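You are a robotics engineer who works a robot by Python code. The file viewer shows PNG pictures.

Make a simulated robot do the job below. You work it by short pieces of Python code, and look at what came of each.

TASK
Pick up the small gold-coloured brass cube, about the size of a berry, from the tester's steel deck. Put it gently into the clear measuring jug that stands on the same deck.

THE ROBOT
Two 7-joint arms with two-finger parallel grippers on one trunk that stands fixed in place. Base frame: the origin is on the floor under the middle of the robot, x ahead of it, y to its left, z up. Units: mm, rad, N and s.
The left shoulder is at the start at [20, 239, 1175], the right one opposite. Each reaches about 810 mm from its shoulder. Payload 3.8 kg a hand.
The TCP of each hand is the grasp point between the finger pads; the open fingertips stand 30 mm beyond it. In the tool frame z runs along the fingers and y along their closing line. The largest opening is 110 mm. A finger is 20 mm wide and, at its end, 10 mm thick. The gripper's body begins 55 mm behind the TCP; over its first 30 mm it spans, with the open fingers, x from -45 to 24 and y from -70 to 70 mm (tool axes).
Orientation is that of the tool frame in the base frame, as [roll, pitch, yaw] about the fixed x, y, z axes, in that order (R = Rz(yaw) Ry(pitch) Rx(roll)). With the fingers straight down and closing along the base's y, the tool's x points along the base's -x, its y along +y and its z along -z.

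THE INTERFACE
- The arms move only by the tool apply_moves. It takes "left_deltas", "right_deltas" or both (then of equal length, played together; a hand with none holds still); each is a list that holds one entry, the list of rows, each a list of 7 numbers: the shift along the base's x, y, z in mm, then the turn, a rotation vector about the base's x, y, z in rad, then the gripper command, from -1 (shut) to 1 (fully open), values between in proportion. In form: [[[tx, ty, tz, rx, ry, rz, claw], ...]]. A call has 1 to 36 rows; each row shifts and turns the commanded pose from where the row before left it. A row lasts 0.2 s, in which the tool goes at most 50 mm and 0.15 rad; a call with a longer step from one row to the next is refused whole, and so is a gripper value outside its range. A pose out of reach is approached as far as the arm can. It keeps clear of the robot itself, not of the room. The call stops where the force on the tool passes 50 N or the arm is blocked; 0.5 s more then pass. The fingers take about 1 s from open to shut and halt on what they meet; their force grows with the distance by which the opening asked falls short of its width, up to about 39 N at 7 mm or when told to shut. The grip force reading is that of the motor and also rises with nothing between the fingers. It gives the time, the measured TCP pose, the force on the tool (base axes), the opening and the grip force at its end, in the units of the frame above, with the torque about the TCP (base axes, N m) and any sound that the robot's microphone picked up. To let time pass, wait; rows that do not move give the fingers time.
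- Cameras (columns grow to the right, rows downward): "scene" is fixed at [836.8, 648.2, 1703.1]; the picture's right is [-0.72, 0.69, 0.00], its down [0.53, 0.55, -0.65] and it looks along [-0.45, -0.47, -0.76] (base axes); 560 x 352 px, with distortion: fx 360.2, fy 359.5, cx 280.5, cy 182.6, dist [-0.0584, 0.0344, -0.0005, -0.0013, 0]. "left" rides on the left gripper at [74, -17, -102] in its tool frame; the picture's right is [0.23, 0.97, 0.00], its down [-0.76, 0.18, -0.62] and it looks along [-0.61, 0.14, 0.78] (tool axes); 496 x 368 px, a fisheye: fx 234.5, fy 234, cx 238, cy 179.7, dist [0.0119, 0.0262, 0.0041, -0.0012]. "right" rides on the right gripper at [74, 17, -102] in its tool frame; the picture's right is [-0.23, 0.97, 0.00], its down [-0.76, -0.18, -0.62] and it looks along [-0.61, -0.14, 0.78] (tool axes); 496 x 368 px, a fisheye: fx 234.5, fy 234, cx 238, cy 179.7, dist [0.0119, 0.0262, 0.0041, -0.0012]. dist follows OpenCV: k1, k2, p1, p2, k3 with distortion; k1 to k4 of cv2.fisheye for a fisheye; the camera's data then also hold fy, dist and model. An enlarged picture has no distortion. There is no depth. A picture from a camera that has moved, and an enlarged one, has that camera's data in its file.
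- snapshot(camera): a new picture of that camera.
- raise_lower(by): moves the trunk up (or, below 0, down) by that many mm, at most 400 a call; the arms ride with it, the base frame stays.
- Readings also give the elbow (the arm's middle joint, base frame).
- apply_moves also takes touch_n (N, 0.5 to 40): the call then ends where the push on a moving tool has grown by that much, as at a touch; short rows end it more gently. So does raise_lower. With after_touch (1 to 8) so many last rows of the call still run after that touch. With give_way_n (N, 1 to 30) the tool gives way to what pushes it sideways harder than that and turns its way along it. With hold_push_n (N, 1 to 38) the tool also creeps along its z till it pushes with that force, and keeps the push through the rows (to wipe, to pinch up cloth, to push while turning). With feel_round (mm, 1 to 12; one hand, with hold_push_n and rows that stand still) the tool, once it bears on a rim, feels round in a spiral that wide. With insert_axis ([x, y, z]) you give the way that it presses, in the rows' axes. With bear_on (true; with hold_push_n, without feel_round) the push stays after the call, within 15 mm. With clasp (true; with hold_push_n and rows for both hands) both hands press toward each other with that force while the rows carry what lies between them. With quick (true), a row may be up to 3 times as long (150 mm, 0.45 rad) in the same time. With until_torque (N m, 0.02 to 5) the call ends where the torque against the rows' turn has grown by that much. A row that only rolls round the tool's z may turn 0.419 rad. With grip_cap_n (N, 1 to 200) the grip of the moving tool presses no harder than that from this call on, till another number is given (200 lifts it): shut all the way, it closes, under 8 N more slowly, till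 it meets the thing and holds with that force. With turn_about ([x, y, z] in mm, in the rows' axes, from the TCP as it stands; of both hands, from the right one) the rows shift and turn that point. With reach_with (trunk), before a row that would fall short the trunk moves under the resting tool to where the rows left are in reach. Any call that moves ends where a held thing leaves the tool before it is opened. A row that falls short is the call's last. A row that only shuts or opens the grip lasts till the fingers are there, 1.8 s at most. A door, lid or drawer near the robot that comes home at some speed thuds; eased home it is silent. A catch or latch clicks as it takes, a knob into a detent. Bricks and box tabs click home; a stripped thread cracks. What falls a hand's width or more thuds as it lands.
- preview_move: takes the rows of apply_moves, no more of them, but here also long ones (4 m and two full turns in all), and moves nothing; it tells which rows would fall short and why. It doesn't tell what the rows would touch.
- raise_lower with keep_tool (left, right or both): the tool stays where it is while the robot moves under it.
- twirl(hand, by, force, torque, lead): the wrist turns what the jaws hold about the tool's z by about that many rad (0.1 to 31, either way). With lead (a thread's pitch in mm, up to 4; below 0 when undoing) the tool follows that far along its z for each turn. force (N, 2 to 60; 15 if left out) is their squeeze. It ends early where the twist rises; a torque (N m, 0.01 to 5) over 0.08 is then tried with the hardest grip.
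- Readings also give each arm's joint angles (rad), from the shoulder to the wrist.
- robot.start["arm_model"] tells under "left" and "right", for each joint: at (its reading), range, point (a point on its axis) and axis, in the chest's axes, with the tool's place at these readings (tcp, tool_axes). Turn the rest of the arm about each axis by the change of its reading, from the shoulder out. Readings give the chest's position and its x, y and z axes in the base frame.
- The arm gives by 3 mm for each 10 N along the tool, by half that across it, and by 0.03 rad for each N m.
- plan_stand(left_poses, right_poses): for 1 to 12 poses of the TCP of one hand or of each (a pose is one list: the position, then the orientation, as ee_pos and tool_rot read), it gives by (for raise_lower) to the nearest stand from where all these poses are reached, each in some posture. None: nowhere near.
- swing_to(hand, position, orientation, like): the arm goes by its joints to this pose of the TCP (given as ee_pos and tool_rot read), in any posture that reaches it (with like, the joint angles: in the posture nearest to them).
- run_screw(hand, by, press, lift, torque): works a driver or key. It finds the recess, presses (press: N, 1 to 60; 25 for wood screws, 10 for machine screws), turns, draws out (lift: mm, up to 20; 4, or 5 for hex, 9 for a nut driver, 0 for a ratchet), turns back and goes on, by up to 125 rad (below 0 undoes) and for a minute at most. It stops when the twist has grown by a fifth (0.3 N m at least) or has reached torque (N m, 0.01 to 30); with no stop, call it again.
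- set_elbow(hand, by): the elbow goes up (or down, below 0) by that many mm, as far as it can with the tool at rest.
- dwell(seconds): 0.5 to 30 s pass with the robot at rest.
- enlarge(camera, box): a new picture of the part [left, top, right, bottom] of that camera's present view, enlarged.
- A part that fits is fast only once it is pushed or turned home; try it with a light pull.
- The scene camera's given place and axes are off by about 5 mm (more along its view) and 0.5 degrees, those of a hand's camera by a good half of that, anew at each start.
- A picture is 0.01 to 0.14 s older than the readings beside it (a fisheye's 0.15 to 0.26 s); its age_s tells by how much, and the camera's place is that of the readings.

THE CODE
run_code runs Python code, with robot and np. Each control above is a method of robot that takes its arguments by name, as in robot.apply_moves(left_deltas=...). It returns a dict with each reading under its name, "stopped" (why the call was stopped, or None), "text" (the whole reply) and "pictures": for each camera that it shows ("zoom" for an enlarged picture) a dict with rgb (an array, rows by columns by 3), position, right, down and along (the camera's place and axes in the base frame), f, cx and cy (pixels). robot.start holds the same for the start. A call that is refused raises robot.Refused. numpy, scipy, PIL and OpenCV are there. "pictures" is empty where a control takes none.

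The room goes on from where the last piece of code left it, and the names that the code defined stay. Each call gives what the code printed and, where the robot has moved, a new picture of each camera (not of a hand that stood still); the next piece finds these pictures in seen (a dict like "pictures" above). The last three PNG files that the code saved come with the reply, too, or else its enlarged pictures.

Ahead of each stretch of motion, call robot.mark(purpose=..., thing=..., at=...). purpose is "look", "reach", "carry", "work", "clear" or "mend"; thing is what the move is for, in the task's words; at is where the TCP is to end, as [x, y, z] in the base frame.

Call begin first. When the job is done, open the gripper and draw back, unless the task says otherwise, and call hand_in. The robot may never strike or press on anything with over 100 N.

Request:
begin()

```text
The code runs in /workdir/runs/start0.
clock: 0.0
left_ee_pos: [283.5, 348.6, 1230.5]
left_tool_rot: [-3.141, 0.001, 3.141]
left_contact_force: [0.4, 0.0, 0.3]
left_wrist_torque: [0.0, 0.0, 0.0]
left_grip_width: 110.1
left_gripper_force: 0.0
left_joint angles: [0.026, 2.105, 0.501, 2.035, -0.85, 1.733, -2.482]
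left_elbow: [40.3, 510.0, 1353.6]
right_ee_pos: [419.1, 52.5, 1298.1]
right_tool_rot: [-3.141, -0.001, -3.141]
right_contact_force: [0.2, -0.3, -0.4]
right_wrist_torque: [-0.05, 0.02, -0.01]
right_grip_width: 110.2
right_gripper_force: 0.1
right_joint angles: [2.142, -0.103, -1.368, 0.895, -1.176, 2.011, -1.997]
right_elbow: [284.7, -178.9, 1350.0]
trunk travel left (down, up): [-272.0, 298.0]
chest position: [-0.9, -0.4, 1175.3]
chest axes: [[1.0, 0.0, 0.0], [0.0, 1.0, 0.0], [0.0, 0.0, 1.0]]
at 0 s; pictures: scene, right, left
```

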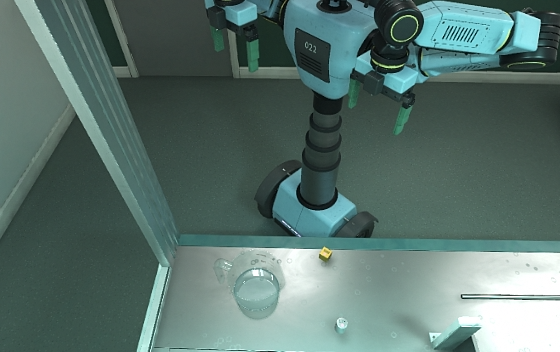

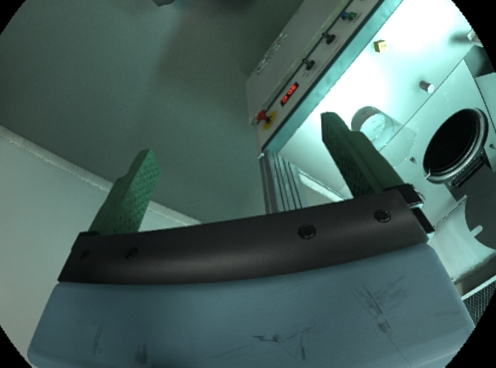

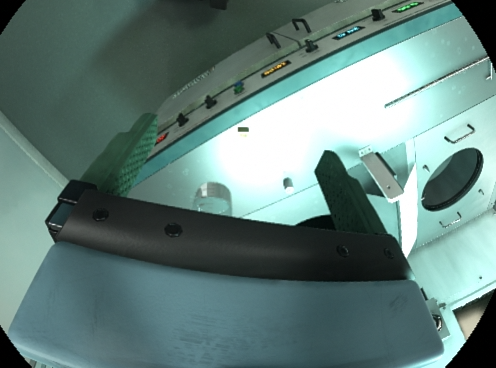

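```python
from PIL import Image
import cv2
S=robot.start
print(S.keys())
for k,v in S['pictures'].items():
    print(k,{a:(b if a!='rgb' else b.shape) for a,b in v.items()})
print(S['arm_model'])
z1=robot.enlarge(camera='scene',box=[200,225,380,345])
z2=robot.enlarge(camera='scene',box=[300,235,360,275])
for z in (z1,z2):
    print({a:(b if a!='rgb' else b.shape) for a,b in z['pictures']['zoom'].items()})
```

```text
dict_keys(['stopped', 'text', 'clock', 'left_ee_pos', 'left_tool_rot', 'left_contact_force', 'left_wrist_torque', 'left_grip_width', 'left_gripper_force', 'left_joint angles', 'left_elbow', 'right_ee_pos', 'right_tool_rot', 'right_contact_force', 'right_wrist_torque', 'right_grip_width', 'right_gripper_force', 'right_joint angles', 'right_elbow', 'trunk travel left (down, up)', 'chest position', 'chest axes', 'pictures', 'arm_model'])
scene {'position': array([ 836.8,  648.2, 1703.1]), 'right': array([-0.7228,  0.691 ,  0.    ]), 'down': array([ 0.527 ,  0.5512, -0.6469]), 'along': array([-0.447 , -0.4676, -0.7626]), 'f': 360.2, 'cx': 280.5, 'cy': 182.6, 'fy': 359.5, 'dist': array([-0.0584,  0.0344, -0.0005, -0.0013,  0.    ]), 'model': 'radial', 'age_s': 0.027, 'rgb': (352, 560, 3)}
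right {'position': array([ 346. ,   69.8, 1400.5]), 'right': array([ 2.280e-01,  9.737e-01, -6.000e-04]), 'down': array([ 0.7618, -0.178 ,  0.6229]), 'along': array([ 0.6064, -0.1424, -0.7823]), 'f': 234.5, 'cx': 238.0, 'cy': 179.7, 'fy': 234.0, 'dist': array([ 0.0119,  0.0262,  0.0041, -0.0012]), 'model': 'fisheye', 'age_s': 0.217, 'rgb': (368, 496, 3)}
left {'position': array([ 210.2,  332.2, 1331.1]), 'right': array([-2.275e-01,  9.738e-01,  9.000e-04]), 'down': array([0.7613, 0.1772, 0.6237]), 'along': array([ 0.6072,  0.1425, -0.7816]), 'f': 234.5, 'cx': 238.0, 'cy': 179.7, 'fy': 234.0, 'dist': array([ 0.0119,  0.0262,  0.0041, -0.0012]), 'model': 'fisheye', 'age_s': 0.191, 'rgb': (368, 496, 3)}
{'left': {'at': [0.02688, 2.10539, 0.50161, 2.03593, -0.84998, 1.73381, -2.48186], 'range': [[-1.15192, 2.96706], [-0.40143, 2.56563], [-2.56563, 2.56563], [0.03491, 2.51327], [-2.86234, 2.86234], [-2.00713, 2.00713], [-3.00197, 3.00197]], 'point': [[20.0, 169.8, 0.0], [20.0, 238.8, 0.0], [18.7, 322.0, 49.3], [41.2, 509.0, 177.1], [126.5, 470.9, 211.9], [284.3, 348.5, 244.7], [284.3, 348.5, 189.7]], 'axis': [[0.0, -1.0, 0.0], [0.9996, 0.0, 0.0269], [0.0137, -0.8605, -0.5093], [0.501, 0.4467, -0.7413], [-0.7796, 0.6049, -0.1623], [0.613, 0.7901, 0.0001], [0.0, 0.0, 1.0]], 'slides': [False, False, False, False, False, False, False], 'tcp': [284.3, 348.5, 54.7], 'tool_axes': [[-1.0, 0.0, 0.0], [0.0, 1.0, 0.0], [0.0, 0.0, -1.0]]}, 'right': {'at': [2.14117, -0.10228, -1.36886, 0.89483, -1.17688, 2.00992, -1.99631], 'range': [[-1.15192, 2.96706], [-0.40143, 2.56563], [-2.56563, 2.56563], [0.03491, 2.51327], [-2.86234, 2.86234], [-2.00713, 2.00713], [-3.00197, 3.00197]], 'point': [[20.0, -169.8, 0.0], [20.0, -238.8, 0.0], [101.0, -228.9, 52.0], [284.2, -177.1, 176.6], [342.7, -114.3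, 227.4], [418.3, 52.5, 313.5], [418.3, 52.6, 258.5]], 'axis': [[0.0, -1.0, 0.0], [0.54, 0.0, -0.8417], [0.8373, 0.1021, 0.5372], [-0.5118, -0.1994, 0.8356], [0.3737, 0.8242, 0.4256], [-0.9108, 0.4129, 0.0], [0.0002, 0.0004, -1.0]], 'slides': [False, False, False, False, False, False, False], 'tcp': [418.4, 52.6, 123.5], 'tool_axes': [[-1.0, 0.0002, -0.0002], [0.0002, 1.0, 0.0004], [0.0002, 0.0004, -1.0]]}}
{'position': array([ 836.8,  648.2, 1703.1]), 'right': array([-0.7228,  0.691 ,  0.    ]), 'down': array([ 0.527 ,  0.5512, -0.6469]), 'along': array([-0.447 , -0.4676, -0.7626]), 'f': 1027.2, 'cx': 251.7, 'cy': -121.4, 'age_s': 0.027, 'rgb': (350, 560, 3)}
{'position': array([ 836.8,  648.2, 1703.1]), 'right': array([-0.7228,  0.691 ,  0.    ]), 'down': array([ 0.527 ,  0.5512, -0.6469]), 'along': array([-0.447 , -0.4676, -0.7626]), 'f': 3100.8, 'cx': -149.2, 'cy': -453.0, 'age_s': 0.027, 'rgb': (350, 560, 3)}
at 0 s; pictures: 002_zoom.png, 003_zoom.png
```

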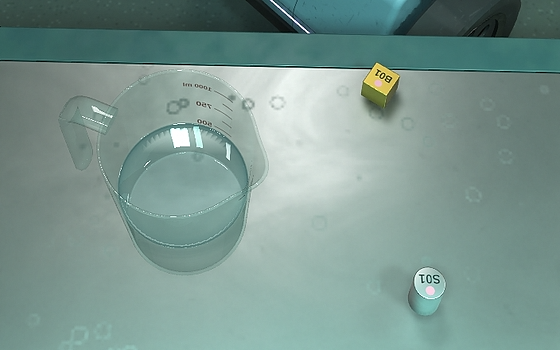

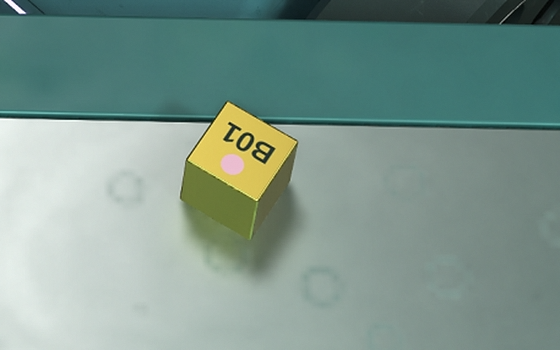

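```python
Z={}
Z['s_all']=z1['pictures']['zoom'];Z['s_cube']=z2['pictures']['zoom']
Z['r_cube']=robot.enlarge(camera='right',box=[355,25,405,65])['pictures']['zoom']
Z['l_cube']=robot.enlarge(camera='left',box=[218,112,268,152])['pictures']['zoom']
Z['l_jug']=robot.enlarge(camera='left',box=[165,150,265,225])['pictures']['zoom']
```

```text
at 0 s; pictures: 004_zoom.png, 005_zoom.png, 006_zoom.png
```

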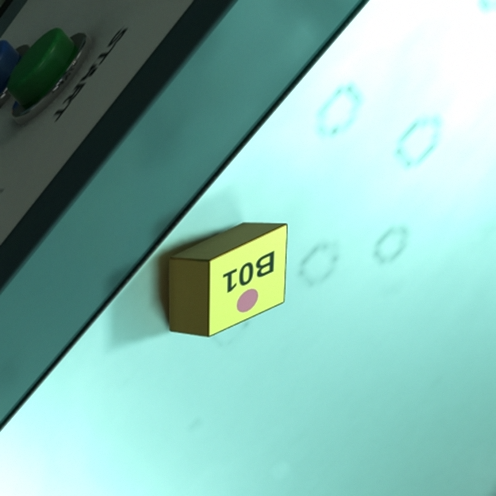

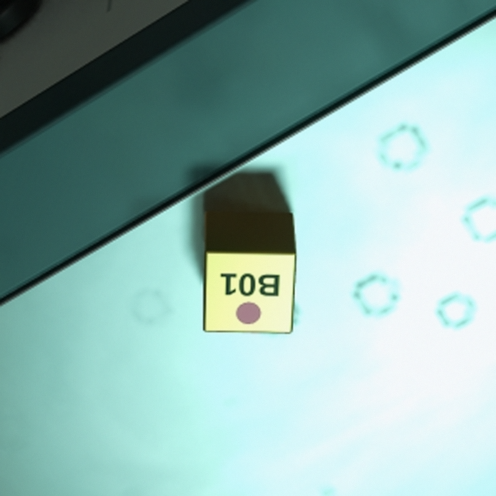

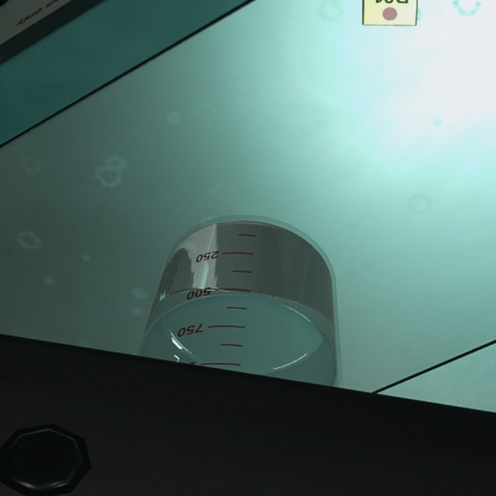

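```python
Z['s_jug']=robot.enlarge(camera='scene',box=[200,243,310,325])['pictures']['zoom']
Z['r_jug']=robot.enlarge(camera='right',box=[325,90,425,175])['pictures']['zoom']
Z['l_all']=robot.enlarge(camera='left',box=[130,20,480,260])['pictures']['zoom']
```

```text
at 0 s; pictures: 007_zoom.png, 008_zoom.png, 009_zoom.png
```

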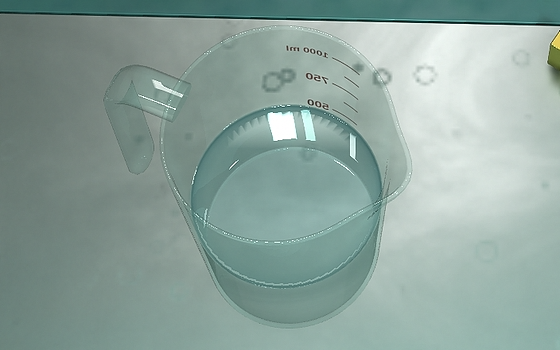

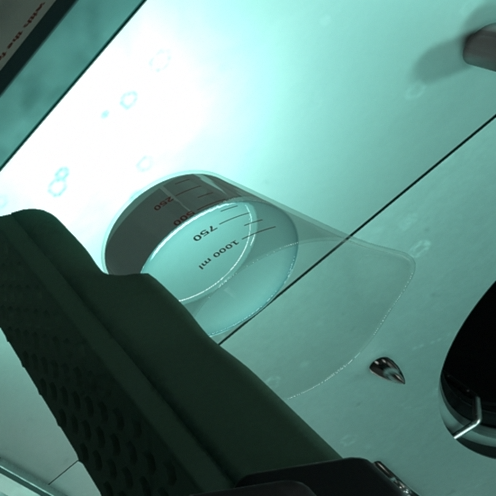

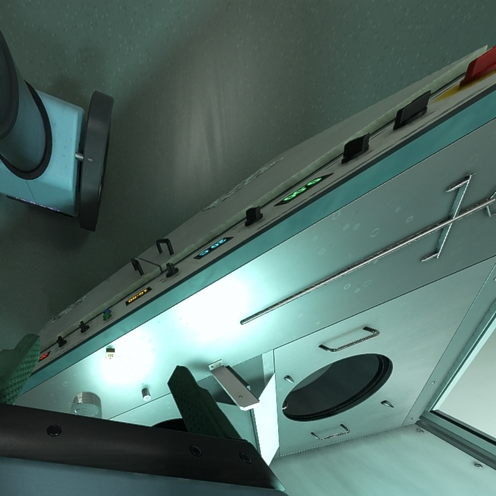

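```python
for k in Z: print(k,{a:(b if a!='rgb' else b.shape) for a,b in Z[k].items()})
def ray(p,u,v):
    f=p['f'];fy=p.get('fy',f)
    if 'dist' in p and p.get('model') in('radial','fisheye'):
        K=np.array([[f,0,p['cx']],[0,fy,p['cy']],[0,0,1.]])
        pt=np.array([[[u,v]]],float)
        if p['model']=='fisheye': x,y=cv2.fisheye.undistortPoints(pt,K,np.array(p['dist'],float))[0,0]
        else: x,y=cv2.undistortPoints(pt,K,np.array(p['dist'],float))[0,0]
    else: x,y=(u-p['cx'])/f,(v-p['cy'])/fy
    d=np.array(p['along'])+x*np.array(p['right'])+y*np.array(p['down'])
    return np.array(p['position'],float),d/np.linalg.norm(d)
def proj(p,P):
    P=np.atleast_2d(P).astype(float)-p['position']
    c=np.stack([P@p['right'],P@p['down'],P@p['along']],1)
    f=p['f'];fy=p.get('fy',f)
    K=np.array([[f,0,p['cx']],[0,fy,p['cy']],[0,0,1.]])
    if p.get('model')=='fisheye': return cv2.fisheye.projectPoints(c[None],np.zeros(3),np.zeros(3),K,np.array(p['dist'],float))[0][0]
    if p.get('model')=='radial': return cv2.projectPoints(c,np.zeros(3),np.zeros(3),K,np.array(p['dist'],float))[0][:,0]
    return np.stack([p['cx']+f*c[:,0]/c[:,2],p['cy']+fy*c[:,1]/c[:,2]],1)
def tri(rs):
    A=np.zeros((3,3));b=np.zeros(3)
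    for o,d in rs:
        M=np.eye(3)-np.outer(d,d);A+=M;b+=M@o
    P=np.linalg.solve(A,b)
    return P,[round(float(np.linalg.norm(np.cross(P-o,d))),1) for o,d in rs]
def onz(p,u,v,z):
    o,d=ray(p,u,v);return o+d*(z-o[2])/d[2]
np.set_printoptions(precision=1,suppress=True)
# corners: (above 1 in pic), (above B), (below B), (below 1)
cs=[(227,101),(298,141),(258,201),(186,161)]
cr=[(210,260),(287,223),(284,302),(209,336)]
cl=[(206,252),(296,253),(293,333),(203,331)]
for a,b,c in zip(cs,cr,cl):
    print(tri([ray(Z['s_cube'],*a),ray(Z['r_cube'],*b),ray(Z['l_cube'],*c)]),tri([ray(Z['r_cube'],*b),ray(Z['l_cube'],*c)]))
print('bottom',tri([ray(Z['r_cube'],169,259),ray(Z['l_cube'],206,212)]),tri([ray(Z['r_cube'],244,223),ray(Z['l_cube'],293,213)]))
```

```text
s_all {'position': array([ 836.8,  648.2, 1703.1]), 'right': array([-0.7228,  0.691 ,  0.    ]), 'down': array([ 0.527 ,  0.5512, -0.6469]), 'along': array([-0.447 , -0.4676, -0.7626]), 'f': 1027.2, 'cx': 251.7, 'cy': -121.4, 'age_s': 0.027, 'rgb': (350, 560, 3)}
s_cube {'position': array([ 836.8,  648.2, 1703.1]), 'right': array([-0.7228,  0.691 ,  0.    ]), 'down': array([ 0.527 ,  0.5512, -0.6469]), 'along': array([-0.447 , -0.4676, -0.7626]), 'f': 3100.8, 'cx': -149.2, 'cy': -453.0, 'age_s': 0.027, 'rgb': (350, 560, 3)}
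r_cube {'position': array([ 346. ,   69.8, 1400.5]), 'right': array([ 2.280e-01,  9.737e-01, -6.000e-04]), 'down': array([ 0.7618, -0.178 ,  0.6229]), 'along': array([ 0.6064, -0.1424, -0.7823]), 'f': 1196.4, 'cx': -706.4, 'cy': 1152.5, 'age_s': 0.217, 'rgb': (496, 496, 3)}
l_cube {'position': array([ 210.2,  332.2, 1331.1]), 'right': array([-2.275e-01,  9.738e-01,  9.000e-04]), 'down': array([0.7613, 0.1772, 0.6237]), 'along': array([ 0.6072,  0.1425, -0.7816]), 'f': 1850.3, 'cx': 207.0, 'cy': 634.3, 'age_s': 0.191, 'rgb': (496, 496, 3)}
l_jug {'position': array([ 210.2,  332.2, 1331.1]), 'right': array([-2.275e-01,  9.738e-01,  9.000e-04]), 'down': array([0.7613, 0.1772, 0.6237]), 'along': array([ 0.6072,  0.1425, -0.7816]), 'f': 1120.4, 'cx': 364.4, 'cy': 208.3, 'age_s': 0.191, 'rgb': (496, 496, 3)}
s_jug {'position': array([ 836.8,  648.2, 1703.1]), 'right': array([-0.7228,  0.691 ,  0.    ]), 'down': array([ 0.527 ,  0.5512, -0.6469]), 'along': array([-0.447 , -0.4676, -0.7626]), 'f': 1507.7, 'cx': 387.4, 'cy': -253.9, 'age_s': 0.027, 'rgb': (350, 560, 3)}
r_jug {'position': array([ 346. ,   69.8, 1400.5]), 'right': array([ 2.280e-01,  9.737e-01, -6.000e-04]), 'down': array([ 0.7618, -0.178 ,  0.6229]), 'along': array([ 0.6064, -0.1424, -0.7823]), 'f': 744.6, 'cx': -289.1, 'cy': 444.4, 'age_s': 0.217, 'rgb': (496, 496, 3)}
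l_all {'position': array([ 210.2,  332.2, 1331.1]), 'right': array([-2.275e-01,  9.738e-01,  9.000e-04]), 'down': array([0.7613, 0.1772, 0.6237]), 'along': array([ 0.6072,  0.1425, -0.7816]), 'f': 181.8, 'cx': 106.0, 'cy': 389.6, 'age_s': 0.191, 'rgb': (496, 496, 3)}
(array([430.7, 380.8, 883.6]), [4.8, 6.4, 3.2]) (array([437.9, 385.1, 868. ]), [1.3, 1.3])
(array([425.6, 404.3, 883.4]), [5.0, 6.6, 3.0]) (array([432.8, 409.3, 867.4]), [1.3, 1.3])
(array([449.2, 409.4, 883.5]), [4.9, 6.8, 3.3]) (array([457.5, 415. , 866.7]), [1.3, 1.3])
(array([454.3, 385.7, 883.2]), [4.7, 6.3, 2.9]) (array([462. , 389.9, 868.1]), [1.2, 1.2])
bottom (array([438.4, 385.2, 842.2]), [1.3, 1.3]) (array([433.1, 409.6, 842.5]), [1.1, 1.1])
at 0 s; pictures: none, as the robot has not moved
```

```python
def big(p,name,s=2):
    Image.fromarray(p['rgb']).resize((p['rgb'].shape[1]*s,p['rgb'].shape[0]*s),Image.LANCZOS).save(name)
big(Z['s_jug'],'a.png');big(Z['r_jug'],'b.png');big(S['pictures']['scene'],'c.png')
```

```text
at 0 s; pictures: a.png, b.png, c.png
```

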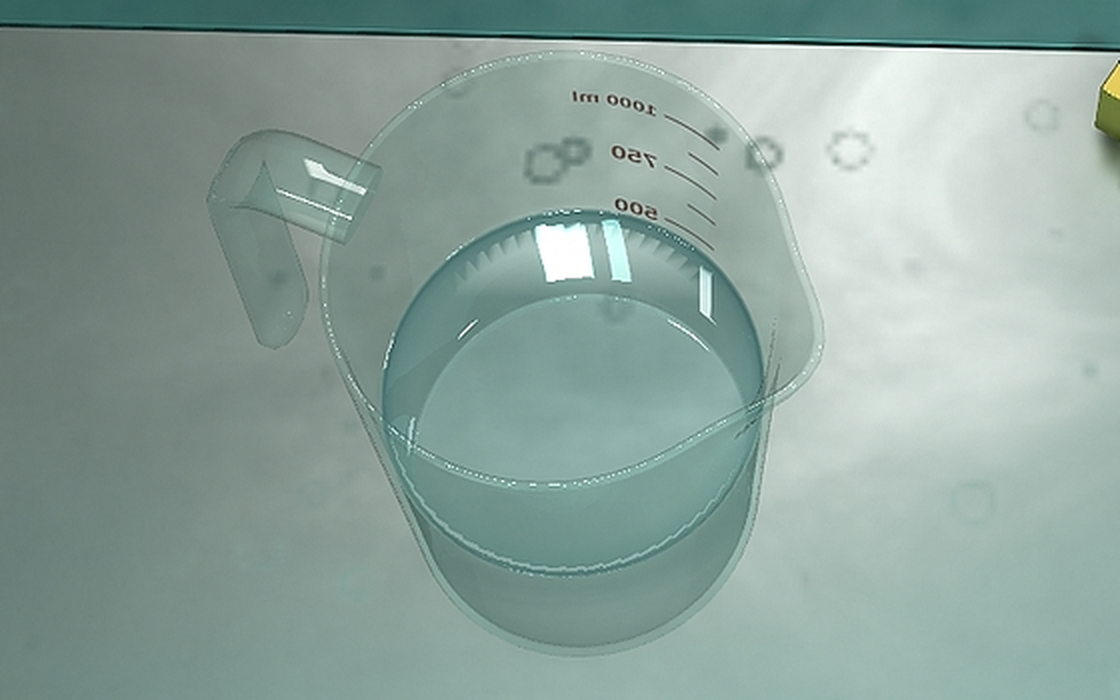

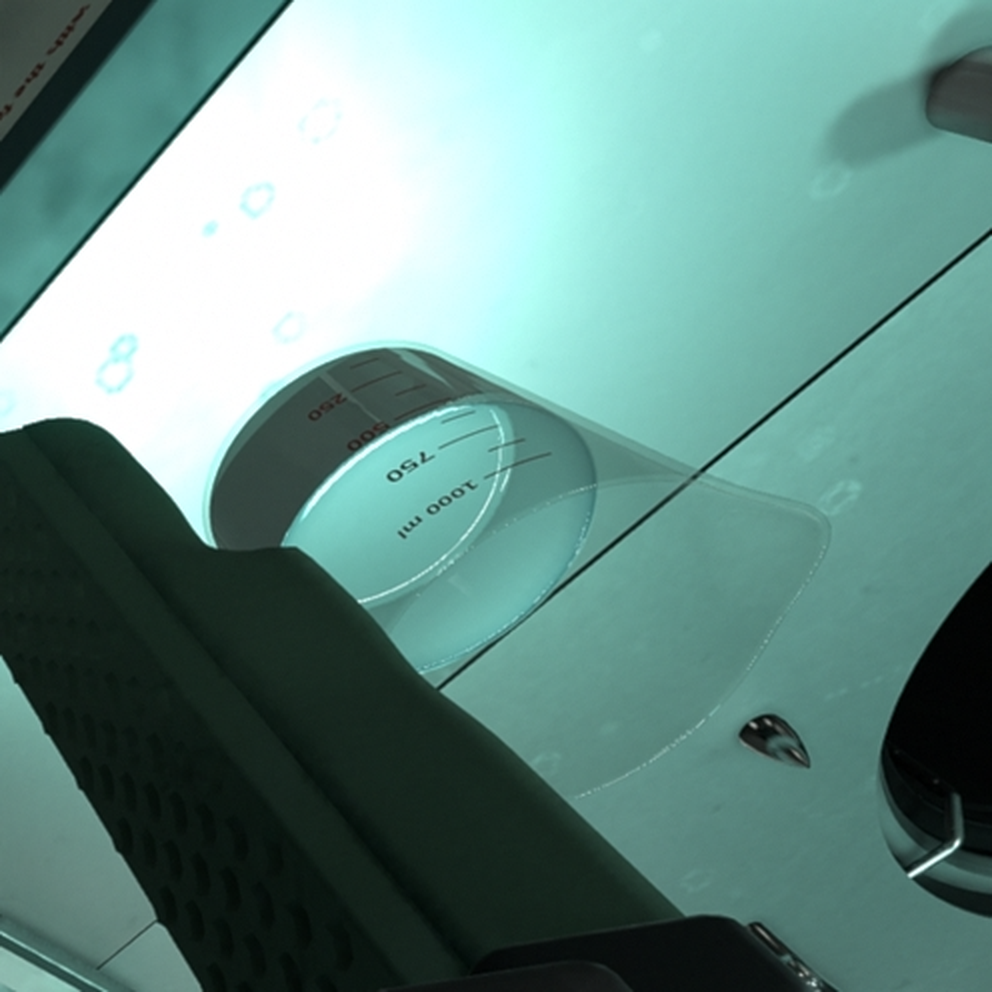

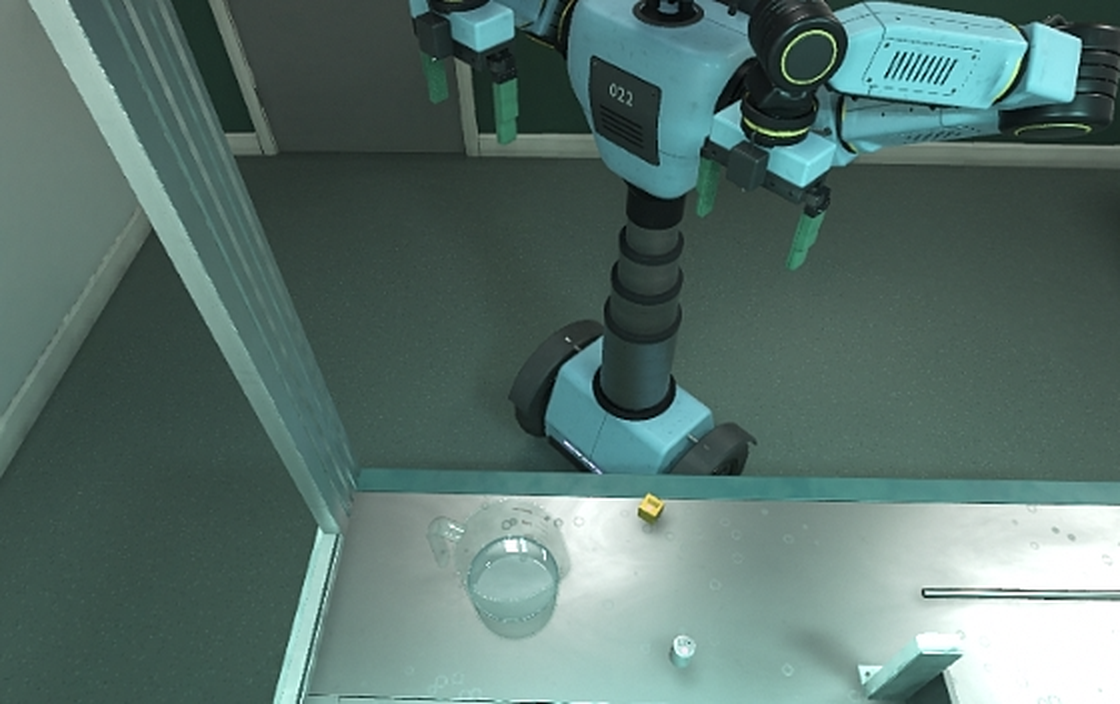

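```python
Z['s_lg']=robot.enlarge(camera='scene',box=[310,35,470,140])['pictures']['zoom']
Z['s_rg']=robot.enlarge(camera='scene',box=[175,0,300,78])['pictures']['zoom']
from scipy.spatial.transform import Rotation as Rot
def pose(r,h): return np.array(r[h+'_ee_pos']),Rot.from_euler('xyz',r[h+'_tool_rot']).as_matrix()
def draw(p,pts,name,s=2,lines=[]):
    im=cv2.resize(p['rgb'],None,fx=s,fy=s,interpolation=cv2.INTER_CUBIC).copy()
    if len(pts):
        for u,v in proj(p,np.array(pts)): cv2.circle(im,(int((u+.5)*s),int((v+.5)*s)),2,(255,0,0),-1)
    for L in lines:
        q=((proj(p,np.array(L))+.5)*s).astype(np.int32); cv2.polylines(im,[q],False,(255,0,255),1)
    Image.fromarray(im).save(name)
for h,k in (('left','s_lg'),('right','s_rg')):
    P,R=pose(S,h)
    pts=[P+R@np.array([x,y,30]) for x in(-10,10) for y in(-65,-55,55,65)]+[P+R@np.array([x,y,z]) for x in(-45,24) for y in(-70,70) for z in (-55,-85)]
    draw(Z[k],pts,k+'.png')
```

```text
at 0 s; pictures: s_lg.png, s_rg.png
```

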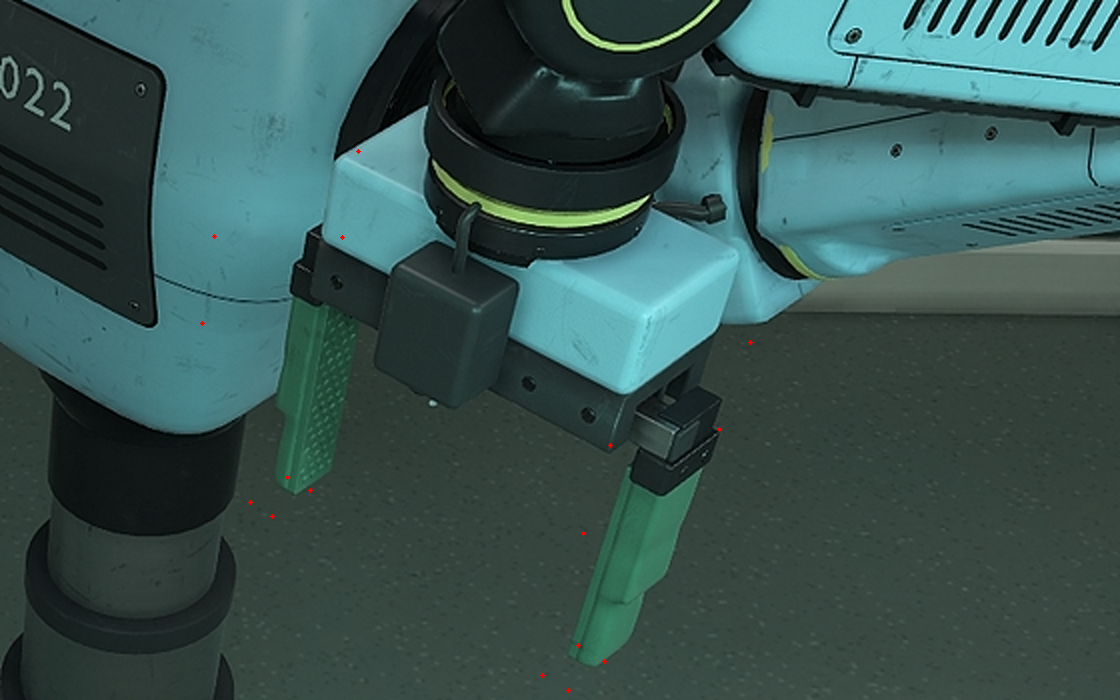

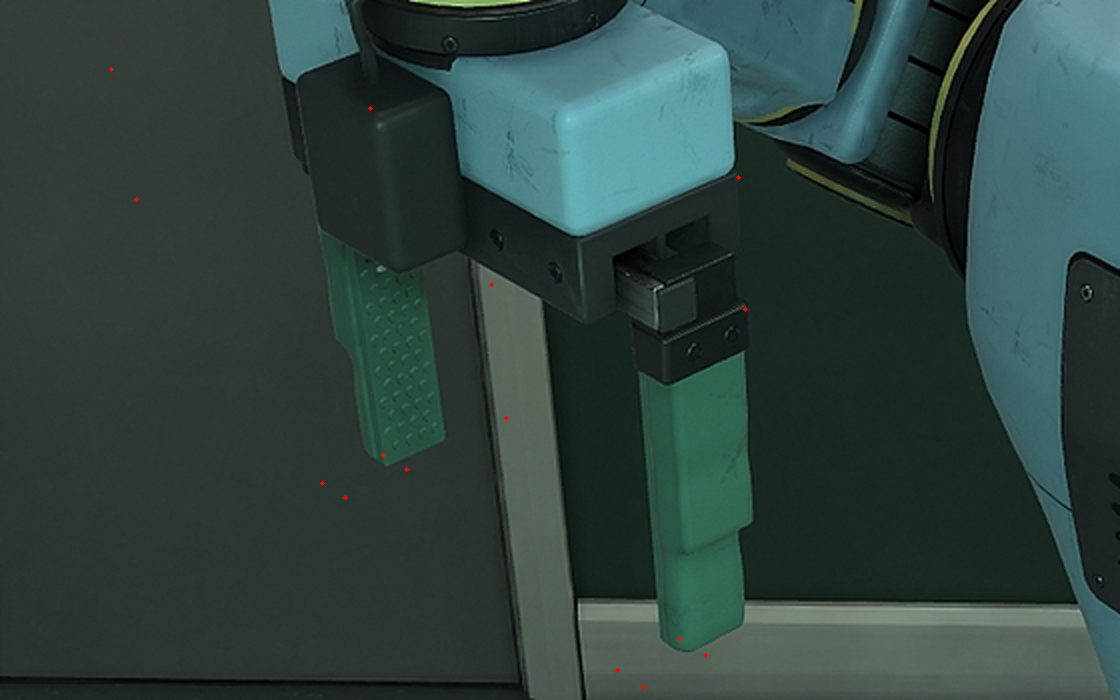

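```python
from scipy.optimize import least_squares
h2=lambda u,v:((u+.5)/2-.5,(v+.5)/2-.5)
obs={}
for i,(a,b,c) in enumerate(zip(cs,cr,cl)): obs['c%d'%i]=[('s_cube',a),('r_cube',b),('l_cube',c)]
obs['b0']=[('r_cube',(169,259)),('l_cube',(206,212))]
obs['b1']=[('r_cube',(244,223)),('l_cube',(293,213))]
obs['b3']=[('r_cube',(170,331)),('s_cube',(181,198))]
obs['ring1']=[('r_cube',(339,109)),('l_cube',(402,147))]
obs['ring2']=[('r_cube',(319,264)),('l_cube',(376,294))]
obs['ring3']=[('r_cube',(391,244)),('l_cube',(456,311))]
obs['ring4']=[('s_jug',h2(850,149)),('r_jug',h2(320,120))]
obs['ring5']=[('s_jug',h2(764,154)),('r_jug',h2(257,200))]
obs['ring6']=[('s_jug',h2(544,163)),('r_jug',h2(114,373)),('l_jug',(108,176))]
obs['ring7']=[('s_jug',h2(576,151)),('r_jug',h2(124,347)),('l_jug',(116,163))]
obs['dot']=[('s_jug',h2(717,135)),('r_jug',h2(210,229)),('l_jug',(174,117))]
obs['g1000a']=[('s_jug',h2(664,115)),('r_jug',h2(484,478))]
obs['g1000b']=[('s_jug',h2(719,150)),('r_jug',h2(551,454)),('l_jug',(241,364))]
obs['g750a']=[('s_jug',h2(665,166)),('r_jug',h2(438,448)),('l_jug',(208,327))]
obs['g750b']=[('s_jug',h2(716,199)),('l_jug',(245,327))]
obs['g500a']=[('s_jug',h2(665,218)),('r_jug',h2(394,419)),('l_jug',(217,290))]
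# known fingertip corners (inner face, tip end)
known=[]
P,R=pose(S,'right'); known+=[('s_rg',h2(388,465),P+R@np.array([-10,-55,30])),('s_rg',h2(445,439),P+R@np.array([10,-55,30])),('s_rg',h2(661,640),P+R@np.array([-10,55,30]))]
P,R=pose(S,'left'); known+=[('s_lg',h2(298,494),P+R@np.array([-10,-55,30])),('s_lg',h2(331,470),P+R@np.array([10,-55,30])),('s_lg',h2(569,655),P+R@np.array([-10,55,30]))]
def adj(p,x):
    q=dict(p);Rr=Rot.from_rotvec(x[3:]).as_matrix()
    q['position']=p['position']+x[:3]
    for k in('right','down','along'): q[k]=Rr@p[k]
    return q
names=list(obs)
X0=np.concatenate([np.zeros(18)]+[tri([ray(Z[k],*uv) for k,uv in obs[n]])[0] for n in names])
ci={'s':0,'r':6,'l':12}
def cam(k,X): return adj(Z[k],X[ci[k[0]]:ci[k[0]]+6])
def res(X):
    r=[X[0:3]/5,X[3:6]/0.008,X[6:9]/3,X[9:12]/.005,X[12:15]/3,X[15:18]/.005]
    C={k:cam(k,X) for k in Z}
    for i,n in enumerate(names):
        for k,uv in obs[n]: r.append((proj(C[k],X[18+3*i:21+3*i])[0]-uv)/1.0)
    for k,uv,P in known: r.append((proj(C[k],P)[0]-uv)/2.5)
    zs=np.array([X[18+3*i+2] for i,n in enumerate(names) if n[0] in 'brd']); r.append((zs-zs.mean())/0.5)
    return np.concatenate(r)
sol=least_squares(res,X0,x_scale='jac',loss='soft_l1');X=sol.x
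print(sol.cost, np.abs(sol.fun).max())
for k in 'srl': print(k,X[ci[k]:ci[k]+3],np.degrees(X[ci[k]+3:ci[k]+6]).round(2).tolist())
for i,n in enumerate(names): print(n,X[18+3*i:21+3*i])
C={k:cam(k,X) for k in Z}
```

```text
10.452869790104163 1.433317174351336
s [7.2 1.1 0.3] [0.13, -0.28, 0.36]
r [ 0.7  1.4 -1.8] [0.05, -0.05, 0.17]
l [-0.2 -3.1  0.5] [-0.09, -0.03, -0.13]
c0 [435.6 380.7 875.7]
c1 [430.5 404.4 875.6]
c2 [454.4 409.6 875.8]
c3 [459.5 385.7 875.4]
b0 [435.9 380.7 851.1]
b1 [430.7 404.6 851.1]
b3 [459.2 385.6 851.4]
ring1 [404.6 428.7 851.3]
ring2 [449.8 434.5 851.2]
ring3 [449.6 458.6 851.2]
ring4 [520.4 338.4 851.1]
ring5 [541.5 320.9 851.2]
ring6 [593.  276.3 851.1]
ring7 [583.4 279.6 851.1]
dot [547.5 306.  851.1]
g1000a [596.  340.9 972.4]
g1000b [592.2 358.7 972.2]
g750a [597.5 341.4 946.3]
g750b [593.9 358.6 946.1]
g500a [599.2 342.5 918.2]
at 0 s; pictures: none, as the robot has not moved
```

```python
def fitc(items,z=None,x0=(650,360,1000,60)):
    def f(x):
        zz=x[2] if z is None else z
        return [np.linalg.norm(onz(C[k],*uv,zz)[:2]-x[:2])-x[3] for k,uv in items]+[0.0001*(x[2]-x0[2])]
    s=least_squares(f,x0);return s.x,s.fun
rim=[('s_jug',h2(*p)) for p in [(322,280),(335,210),(380,135),(450,80),(520,56),(580,52),(650,68),(720,112),(330,345),(365,405),(430,457),(500,481),(550,485),(600,478)]]
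rim+=[('r_jug',h2(*p)) for p in [(580,797),(640,768),(690,732),(430,592),(490,535),(540,502)]]
print('rim',fitc(rim))
wat=[('s_jug',h2(*p)) for p in [(384,400),(405,318),(470,245),(570,210),(660,228),(735,295),(764,390),(735,490),(660,556),(570,576),(480,555),(415,495)]]
wat+=[('r_jug',h2(*p)) for p in [(597,480),(580,545),(540,602),(480,646),(560,415)]]
print('water',fitc(wat,x0=(650,360,920,55)))
base=[('s_jug',h2(*p)) for p in [(450,600),(510,643),(580,657),(650,642),(710,597)]]+[('r_jug',h2(*p)) for p in [(203,510),(225,445),(290,378),(380,343)]]+[('l_jug',p) for p in[(240,214),(190,229),(300,232)]]
print('base',fitc(base,z=851))
print('spout',tri([ray(C['s_jug'],*h2(818,368)),ray(C['r_jug'],*h2(826,518))]))
print('handle',onz(C['s_jug'],*h2(215,175),985))
print('steel cyl',onz(C['s_all'],429,282,885))
Cs=adj(S['pictures']['scene'],X[:6])
for n,uv,z in [('post base',(170,255),851),('post a',(178,235),851),('post b',(160,265),851),('rim1',(180,246),851),('rim2',(559,252),851),('arm base',(440,345),851),('side',(140,350),851)]: print(n,onz(Cs,*uv,z))
Cl=adj(S['pictures']['left'],X[12:18])
print(tri([ray(Cs,470,320),ray(C['l_all'],250,405)]))
```

```text
rim (array([651. , 362.1, 996.5,  58.7]), array([ 0. , -0.2, -0.2,  0.2,  0.2,  0.3, -0.2, -0.6,  0.7,  0.3, -0. ,
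       -0.2, -0.1, -0.3,  0.2,  0.1, -0.3, -2.3,  0.3,  2.3, -0. ]))
water (array([650.4, 362.6, 918.6,  51.8]), array([ 0. ,  0. ,  0.3,  0.6, -0.1, -1. , -0.3,  0.6,  0.7, -0. , -0.2,
       -0.7, -0.1, -0.5,  0.4,  0. ,  0.2, -0. ]))
base (array([ 651.6,  362.3, 1000. ,   48.9]), array([ 0.2, -0.2, -0.1,  0.2,  0. ,  0.2, -0.9, -1. ,  0.2,  1.2,  0.8,
       -0.6,  0. ]))
spout (array([620.9, 427.7, 991.9]), [1.0, 1.0])
handle [697.3 278.4 985. ]
steel cyl [555.6 543.4 885. ]
post base [740.2 109.  851. ]
post a [690.1  70.8 851. ]
post b [775.5 116.3 851. ]
rim1 [705.4 104.1 851. ]
rim2 [-25.9 827.6 851. ]
arm base [422.1 728.1 851. ]
side [921.5 269.1 851. ]
(array([ 422.6,  728.5, 1017.5]), [0.2, 0.2])
at 0 s; pictures: none, as the robot has not moved
```

```python
P0,R0=pose(S,'left')
Rd=np.diag([-1.,1,-1])
def Rt(yaw,tilt): return Rot.from_euler('z',yaw,degrees=True).as_matrix()@Rot.from_euler('y',-tilt,degrees=True).as_matrix()@Rd
print(Rt(12,10).round(2).tolist())
def rows_to(P,R,way):
    out=[]
    for Q,RQ,g in way:
        out.append([*(np.array(Q)-P),*Rot.from_matrix(RQ@R.T).as_rotvec(),g]);P,R=np.array(Q,float),RQ
    return [[[float(a) for a in r] for r in out]]
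for tilt in(0,6,9,12):
    R=Rt(12,tilt)
    way=[([432,392,970],R,0),([441,394,896],R,0),([441,394,1000],R,-1),([530,380,1065],R,-1),([645,361,1065],R,-1),([645,361,1000],R,-1),([645,361,948],R,-1)]
    print(tilt,robot.preview_move(left_deltas=rows_to(P0,R0,way))['text'])
```

```text
[[-0.96, -0.21, 0.17], [-0.2, 0.98, 0.04], [-0.17, 0.0, -0.98]]
0 left hand would fall short: row 5, 6, 7 (row 5: joint 1, 2 at its end (1 is at the shoulder); short by 63.0 mm and 0.0 rad; no clear posture reaches the last pose from here; it does with the tool turned by [0.436, -0.279, 0.0] rad about the base axes; with reach_with the robot looks for a place from which the rows are in reach)
6 left hand would fall short: row 5, 6, 7 (row 5: joint 1, 2 at its end (1 is at the shoulder); short by 44.0 mm and 0.0 rad; another posture of the arm reaches the last pose; with reach_with the robot looks for a place from which the rows are in reach)
9 left hand would fall short: row 5, 6, 7 (row 5: joint 1, 2 at its end (1 is at the shoulder); short by 36.0 mm and 0.0 rad; another posture of the arm reaches the last pose; with reach_with the robot looks for a place from which the rows are in reach)
12 left hand would fall short: row 5, 6, 7 (row 5: joint 1, 2 at its end (1 is at the shoulder); short by 27.0 mm and 0.0 rad; another posture of the arm reaches the last pose; with reach_with the robot looks for a place from which the rows are in reach)
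at 0 s; pictures: scene
```

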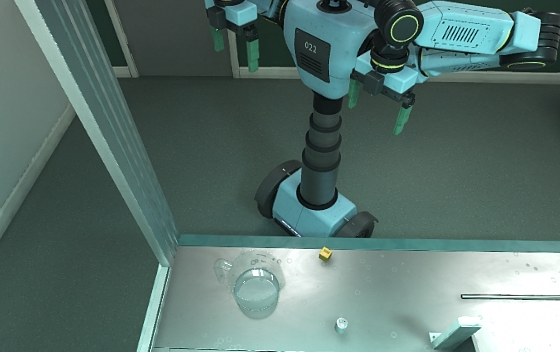

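```python
M=S['arm_model']['left'];chest=np.array(S['chest position'])
at=np.array(M['at']);rng=np.array(M['range']);pts=np.array(M['point']);axs=np.array(M['axis'])
def fk(q):
    R=np.eye(3);t=np.zeros(3);J=[]
    for i in range(7):
        J.append(R@pts[i]+t+chest)
        Ri=Rot.from_rotvec(axs[i]/np.linalg.norm(axs[i])*(q[i]-at[i])).as_matrix()
        t=t+R@(pts[i]-Ri@pts[i]);R=R@Ri
    return R@np.array(M['tcp'])+t+chest,R@np.array(M['tool_axes']).T,np.array(J)
def ik(P,R,q0,w=0.3,qr=None):
    qr=q0 if qr is None else qr
    def f(q):
        p,r,_=fk(q);return np.concatenate([p-P,300*Rot.from_matrix(r@R.T).as_rotvec(),w*(q-qr)])
    s=least_squares(f,np.clip(q0,rng[:,0]+.06,rng[:,1]-.06),bounds=(rng[:,0]+.05,rng[:,1]-.05));return s.x,np.linalg.norm(s.fun[:6])
q0=np.array(S['left_joint angles'])
for tilt in(8,10,12):
  R=Rt(12,tilt)
  for seed in ([0.6,0.9,-0.5,1.5,0,1.0,-2.],[0.4,1.2,0,1.5,-1,1.4,-2.]):
    q=np.array(seed);print('tilt',tilt)
    for Q in ([428,391,975],[441,394,896],[441,394,1000],[530,380,1065],[645,361,1065],[645,361,948]):
        q,e=ik(np.array(Q),R,q);print(Q,q.round(2).tolist(),round(e,1),fk(q)[2][3])
```

```text
tilt 8
[428, 391, 975] [0.98, 1.2, -0.89, 1.89, -1.83, 1.66, -2.33] 0.0 [ 145.1  530.2 1113.7]
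[441, 394, 896] [0.87, 1.15, -0.96, 1.8, -1.94, 1.48, -2.37] 0.0 [ 147.8  522.4 1088.1]
[441, 394, 1000] [1.05, 1.16, -0.88, 1.84, -1.81, 1.73, -2.36] 0.0 [ 158.5  524.8 1117.4]
[530, 380, 1065] [1.34, 0.87, -0.94, 1.42, -1.9, 1.87, -2.51] 0.0 [ 244.   468.5 1139.4]
[645, 361, 1065] [1.59, 0.4, -1.08, 0.48, -2.05, 1.67, -2.9] 0.0 [ 326.3  338.8 1194.9]
[645, 361, 948] [1.38, 0.43, -1.08, 0.55, -2.05, 1.5, -2.86] 0.0 [ 320.2  348.8 1130.9]
tilt 8
[428, 391, 975] [0.75, 1.09, -0.56, 1.89, -1.94, 1.81, -2.38] 0.0 [ 149.1  516.3 1072. ]
[441, 394, 896] [0.63, 1.04, -0.62, 1.8, -2.06, 1.63, -2.44] 0.0 [ 143.6  508.  1046.4]
[441, 394, 1000] [0.84, 1.05, -0.56, 1.84, -1.93, 1.87, -2.41] 0.0 [ 165.3  510.2 1077.6]
[530, 380, 1065] [1.24, 0.81, -0.77, 1.42, -2.01, 1.96, -2.55] 0.0 [ 250.2  458.1 1119.2]
[645, 361, 1065] [1.56, 0.38, -0.93, 0.48, -2.19, 1.7, -2.92] 0.0 [ 327.6  335.7 1189.7]
[645, 361, 948] [1.34, 0.41, -0.93, 0.55, -2.18, 1.53, -2.89] 0.0 [ 320.5  345.  1124.2]
tilt 10
[428, 391, 975] [0.96, 1.21, -0.87, 1.92, -1.85, 1.63, -2.32] 0.0 [ 140.4  532.1 1113.5]
[441, 394, 896] [0.84, 1.16, -0.94, 1.82, -1.97, 1.46, -2.35] 0.0 [ 143.1  524.4 1087.8]
[441, 394, 1000] [1.03, 1.17, -0.86, 1.87, -1.84, 1.7, -2.35] 0.0 [ 153.9  526.9 1116.7]
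[530, 380, 1065] [1.32, 0.88, -0.92, 1.45, -1.92, 1.86, -2.5] 0.0 [ 240.2  471.6 1136.2]
[645, 361, 1065] [1.55, 0.45, -1.05, 0.6, -2.07, 1.67, -2.85] 0.0 [ 321.3  354.2 1185.1]
[645, 361, 948] [1.35, 0.47, -1.06, 0.65, -2.07, 1.49, -2.82] 0.0 [ 314.   361.5 1123.3]
tilt 10
[428, 391, 975] [0.73, 1.1, -0.54, 1.92, -1.96, 1.78, -2.37] 0.0 [ 144.2  518.6 1072.2]
[441, 394, 896] [0.61, 1.05, -0.61, 1.82, -2.08, 1.6, -2.42] 0.0 [ 138.7  510.3 1046.4]
[441, 394, 1000] [0.82, 1.06, -0.55, 1.87, -1.95, 1.85, -2.4] 0.0 [ 160.5  512.6 1077.2]
[530, 380, 1065] [1.2, 0.81, -0.71, 1.45, -2.05, 1.96, -2.55] 0.0 [ 248.1  458.1 1111.1]
[645, 361, 1065] [1.51, 0.42, -0.87, 0.6, -2.23, 1.72, -2.88] 0.0 [ 323.5  348.7 1176.4]
[645, 361, 948] [1.3, 0.44, -0.88, 0.65, -2.23, 1.53, -2.85] 0.0 [ 314.5  355.3 1113. ]
tilt 12
[428, 391, 975] [0.94, 1.22, -0.85, 1.95, -1.88, 1.61, -2.31] 0.0 [ 135.8  534.  1113.3]
[441, 394, 896] [0.82, 1.17, -0.93, 1.85, -2.0, 1.43, -2.34] 0.0 [ 138.4  526.3 1087.5]
[441, 394, 1000] [1.0, 1.19, -0.84, 1.89, -1.86, 1.68, -2.34] 0.0 [ 149.2  528.9 1116. ]
[530, 380, 1065] [1.3, 0.89, -0.9, 1.49, -1.94, 1.84, -2.49] 0.0 [ 236.4  474.6 1133.1]
[645, 361, 1065] [1.53, 0.48, -1.03, 0.7, -2.08, 1.67, -2.81] 0.0 [ 316.9  365.5 1177. ]
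[645, 361, 948] [1.32, 0.5, -1.04, 0.74, -2.1, 1.48, -2.78] 0.0 [ 308.4  371.4 1116.7]
tilt 12
[428, 391, 975] [0.7, 1.11, -0.53, 1.95, -1.98, 1.75, -2.37] 0.0 [ 139.3  520.9 1072.5]
[441, 394, 896] [0.59, 1.07, -0.6, 1.85, -2.1, 1.57, -2.41] 0.0 [ 133.8  512.4 1046.5]
[441, 394, 1000] [0.79, 1.08, -0.54, 1.89, -1.97, 1.82, -2.4] 0.0 [ 155.6  515.  1076.9]
[530, 380, 1065] [1.17, 0.81, -0.67, 1.49, -2.09, 1.95, -2.55] 0.0 [ 245.5  458.7 1104.5]
[645, 361, 1065] [1.47, 0.45, -0.83, 0.7, -2.26, 1.72, -2.85] 0.0 [ 319.8  357.9 1165.4]
[645, 361, 948] [1.26, 0.46, -0.83, 0.74, -2.27, 1.53, -2.82] 0.0 [ 309.   363.2 1103.4]
at 0 s; pictures: none, as the robot has not moved
```

```python
RG=Rt(12,10);zt=RG[:,2]
cube=np.array([445.0,395.1,875.7])  # top centre
Pg=cube+np.array([0,0,-5.5])-zt*24.5
Ppre=Pg-zt*70
print(Pg,Ppre)
qp,e=ik(Ppre,RG,np.array([0.93,1.2,-0.85,1.92,-1.86,1.63,-2.32]));print(qp.round(2).tolist(),e)
for s in np.linspace(0,1,9):
    p,r,J=fk(q0+(qp-q0)*s);print(p,r[:,2].round(2).tolist(),J[3])
eul=Rot.from_matrix(RG).as_euler('xyz').tolist()
print(robot.plan_stand(left_poses=[[*map(float,p),*eul] for p in (Ppre,Pg,[650,362,1065],[650,362,948])])['text'])
```

```text
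[440.8 394.2 894.3] [428.9 391.7 963.3]
[0.92, 1.2, -0.86, 1.92, -1.88, 1.61, -2.33] 1.257978844642563e-05
[ 283.7  348.2 1229.8] [-0.0, -0.0, -1.0] [  40.5  508.7 1352.3]
[ 294.9  392.2 1206.3] [0.05, -0.03, -1.0] [  27.5  528.7 1318.5]
[ 305.7  427.1 1174.5] [0.09, -0.05, -0.99] [  22.1  544.1 1281.8]
[ 318.3  450.6 1136.7] [0.11, -0.06, -0.99] [  24.7  554.7 1244.2]
[ 334.2  461.4 1095.9] [0.12, -0.07, -0.99] [  35.2  560.1 1207.8]
[ 353.8  459.4 1055.4] [0.12, -0.07, -0.99] [  53.   560.4 1174.3]
[ 376.8  445.8 1018.4] [0.13, -0.05, -0.99] [  77.3  555.5 1145.6]
[402.3 422.4 987.1] [0.14, -0.01, -0.99] [ 106.7  545.7 1123. ]
[428.9 391.7 963.3] [0.17, 0.04, -0.98] [ 139.4  531.3 1107.7]
by: None
at 0 s; pictures: scene
```

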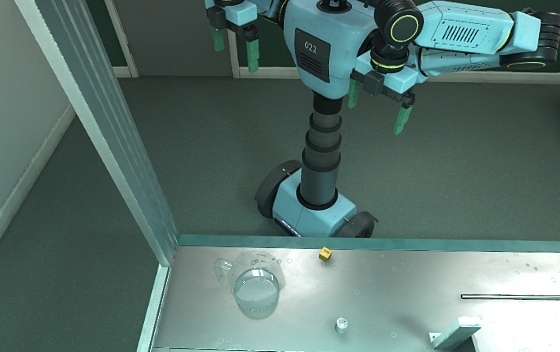

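```python
for tilt in (8,10,12,14,16,20):
    e_=Rot.from_matrix(Rt(12,tilt)).as_euler('xyz').tolist()
    print(tilt,[robot.plan_stand(left_poses=[[*map(float,p),*e_]])['by'] for p in (Ppre,Pg,[630,358,1060],[645,361,1060],[640,360,948],[650,362,948])])
```

```text
8 [0.0, 0.0, None, None, None, None]
10 [0.0, 0.0, 100.0, None, None, None]
12 [0.0, 0.0, 0.0, None, None, None]
14 [0.0, 0.0, 0.0, 100.0, 0.0, None]
16 [0.0, 0.0, 0.0, 0.0, 0.0, 0.0]
20 [0.0, 0.0, 0.0, 0.0, 0.0, 0.0]
at 0 s; pictures: scene
```

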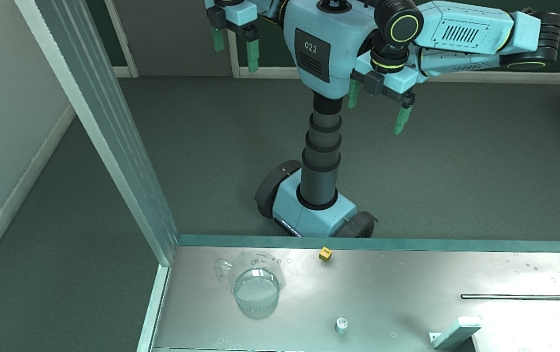

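```python
robot.mark(purpose='reach',thing='brass cube',at=[float(a) for a in Pg])
r=robot.swing_to(hand='left',position=[float(a) for a in Ppre],orientation=eul,like=[float(a) for a in qp])
print(r['text'])
```

```text
clock: 2.7
left_ee_pos: [429.5, 392.1, 963.8]
left_tool_rot: [3.141, 0.172, -2.934]
left_contact_force: [-0.6, 0.5, -0.6]
left_wrist_torque: [-0.01, 0.01, -0.04]
left_grip_width: 110.1
left_gripper_force: 0.1
left_joint angles: [0.915, 1.203, -0.85, 1.915, -1.873, 1.618, -2.332]
left_elbow: [139.9, 530.6, 1108.1]
right_ee_pos: [419.1, 52.4, 1298.2]
right_tool_rot: [-3.141, -0.001, -3.141]
right_contact_force: [0.1, -0.8, -0.2]
right_wrist_torque: [0.01, 0.01, 0.04]
right_grip_width: 110.2
right_gripper_force: 0.0
right_joint angles: [2.142, -0.101, -1.368, 0.895, -1.176, 2.009, -1.995]
right_elbow: [284.8, -175.5, 1351.2]
trunk travel left (down, up): [-272.0, 298.0]
chest position: [-0.9, -0.5, 1175.5]
chest axes: [[1.0, 0.0, 0.0], [0.0, 1.0, 0.0001], [0.0, -0.0001, 1.0]]
at 3 s; pictures: scene, left
```

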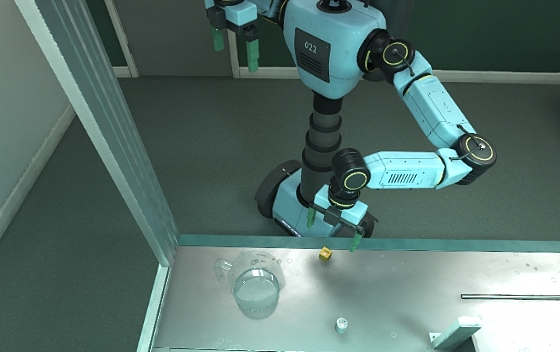

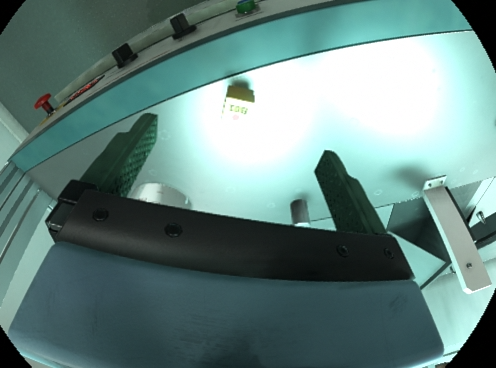

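```python
r1=r
Z['l_cube2']=robot.enlarge(camera='left',box=[200,65,280,140])['pictures']['zoom']
Z['s_lg2']=robot.enlarge(camera='scene',box=[285,190,395,268])['pictures']['zoom']
big(Z['l_cube2'],'a.png')
P,R=pose(r,'left')
C={k:cam(k,X) for k in Z}
print(proj(C['l_cube2'],X[18:36].reshape(-1,3))*2+.5)
draw(C['s_lg2'],[P+R@np.array([x,y,30]) for x in(-10,10) for y in(-65,-55,55,65)]+[P+R@np.array([x,y,-55]) for x in(-45,-24,24) for y in(-60,0,60)],'b.png')
for tilt in(6,8,10):
    R_=Rt(12,tilt)
    way=[(Pg,RG,0),([441,394,1000],R_,-1),([530,380,1065],R_,-1),([640,360,1062],R_,-1),([645,361,1000],R_,-1),([648,361.5,948],R_,-1)]
    print(tilt,robot.preview_move(left_deltas=rows_to(P,R,way))['text'])
```

```text
[[372.3 480. ]
 [700.5 552.8]
 [614.7 828.4]
 [311.5 761.4]
 [390.5 322.5]
 [695.6 394. ]]
6 every row is in reach
8 every row is in reach
10 every row is in reach
at 3 s; pictures: scene, a.png, b.png
```

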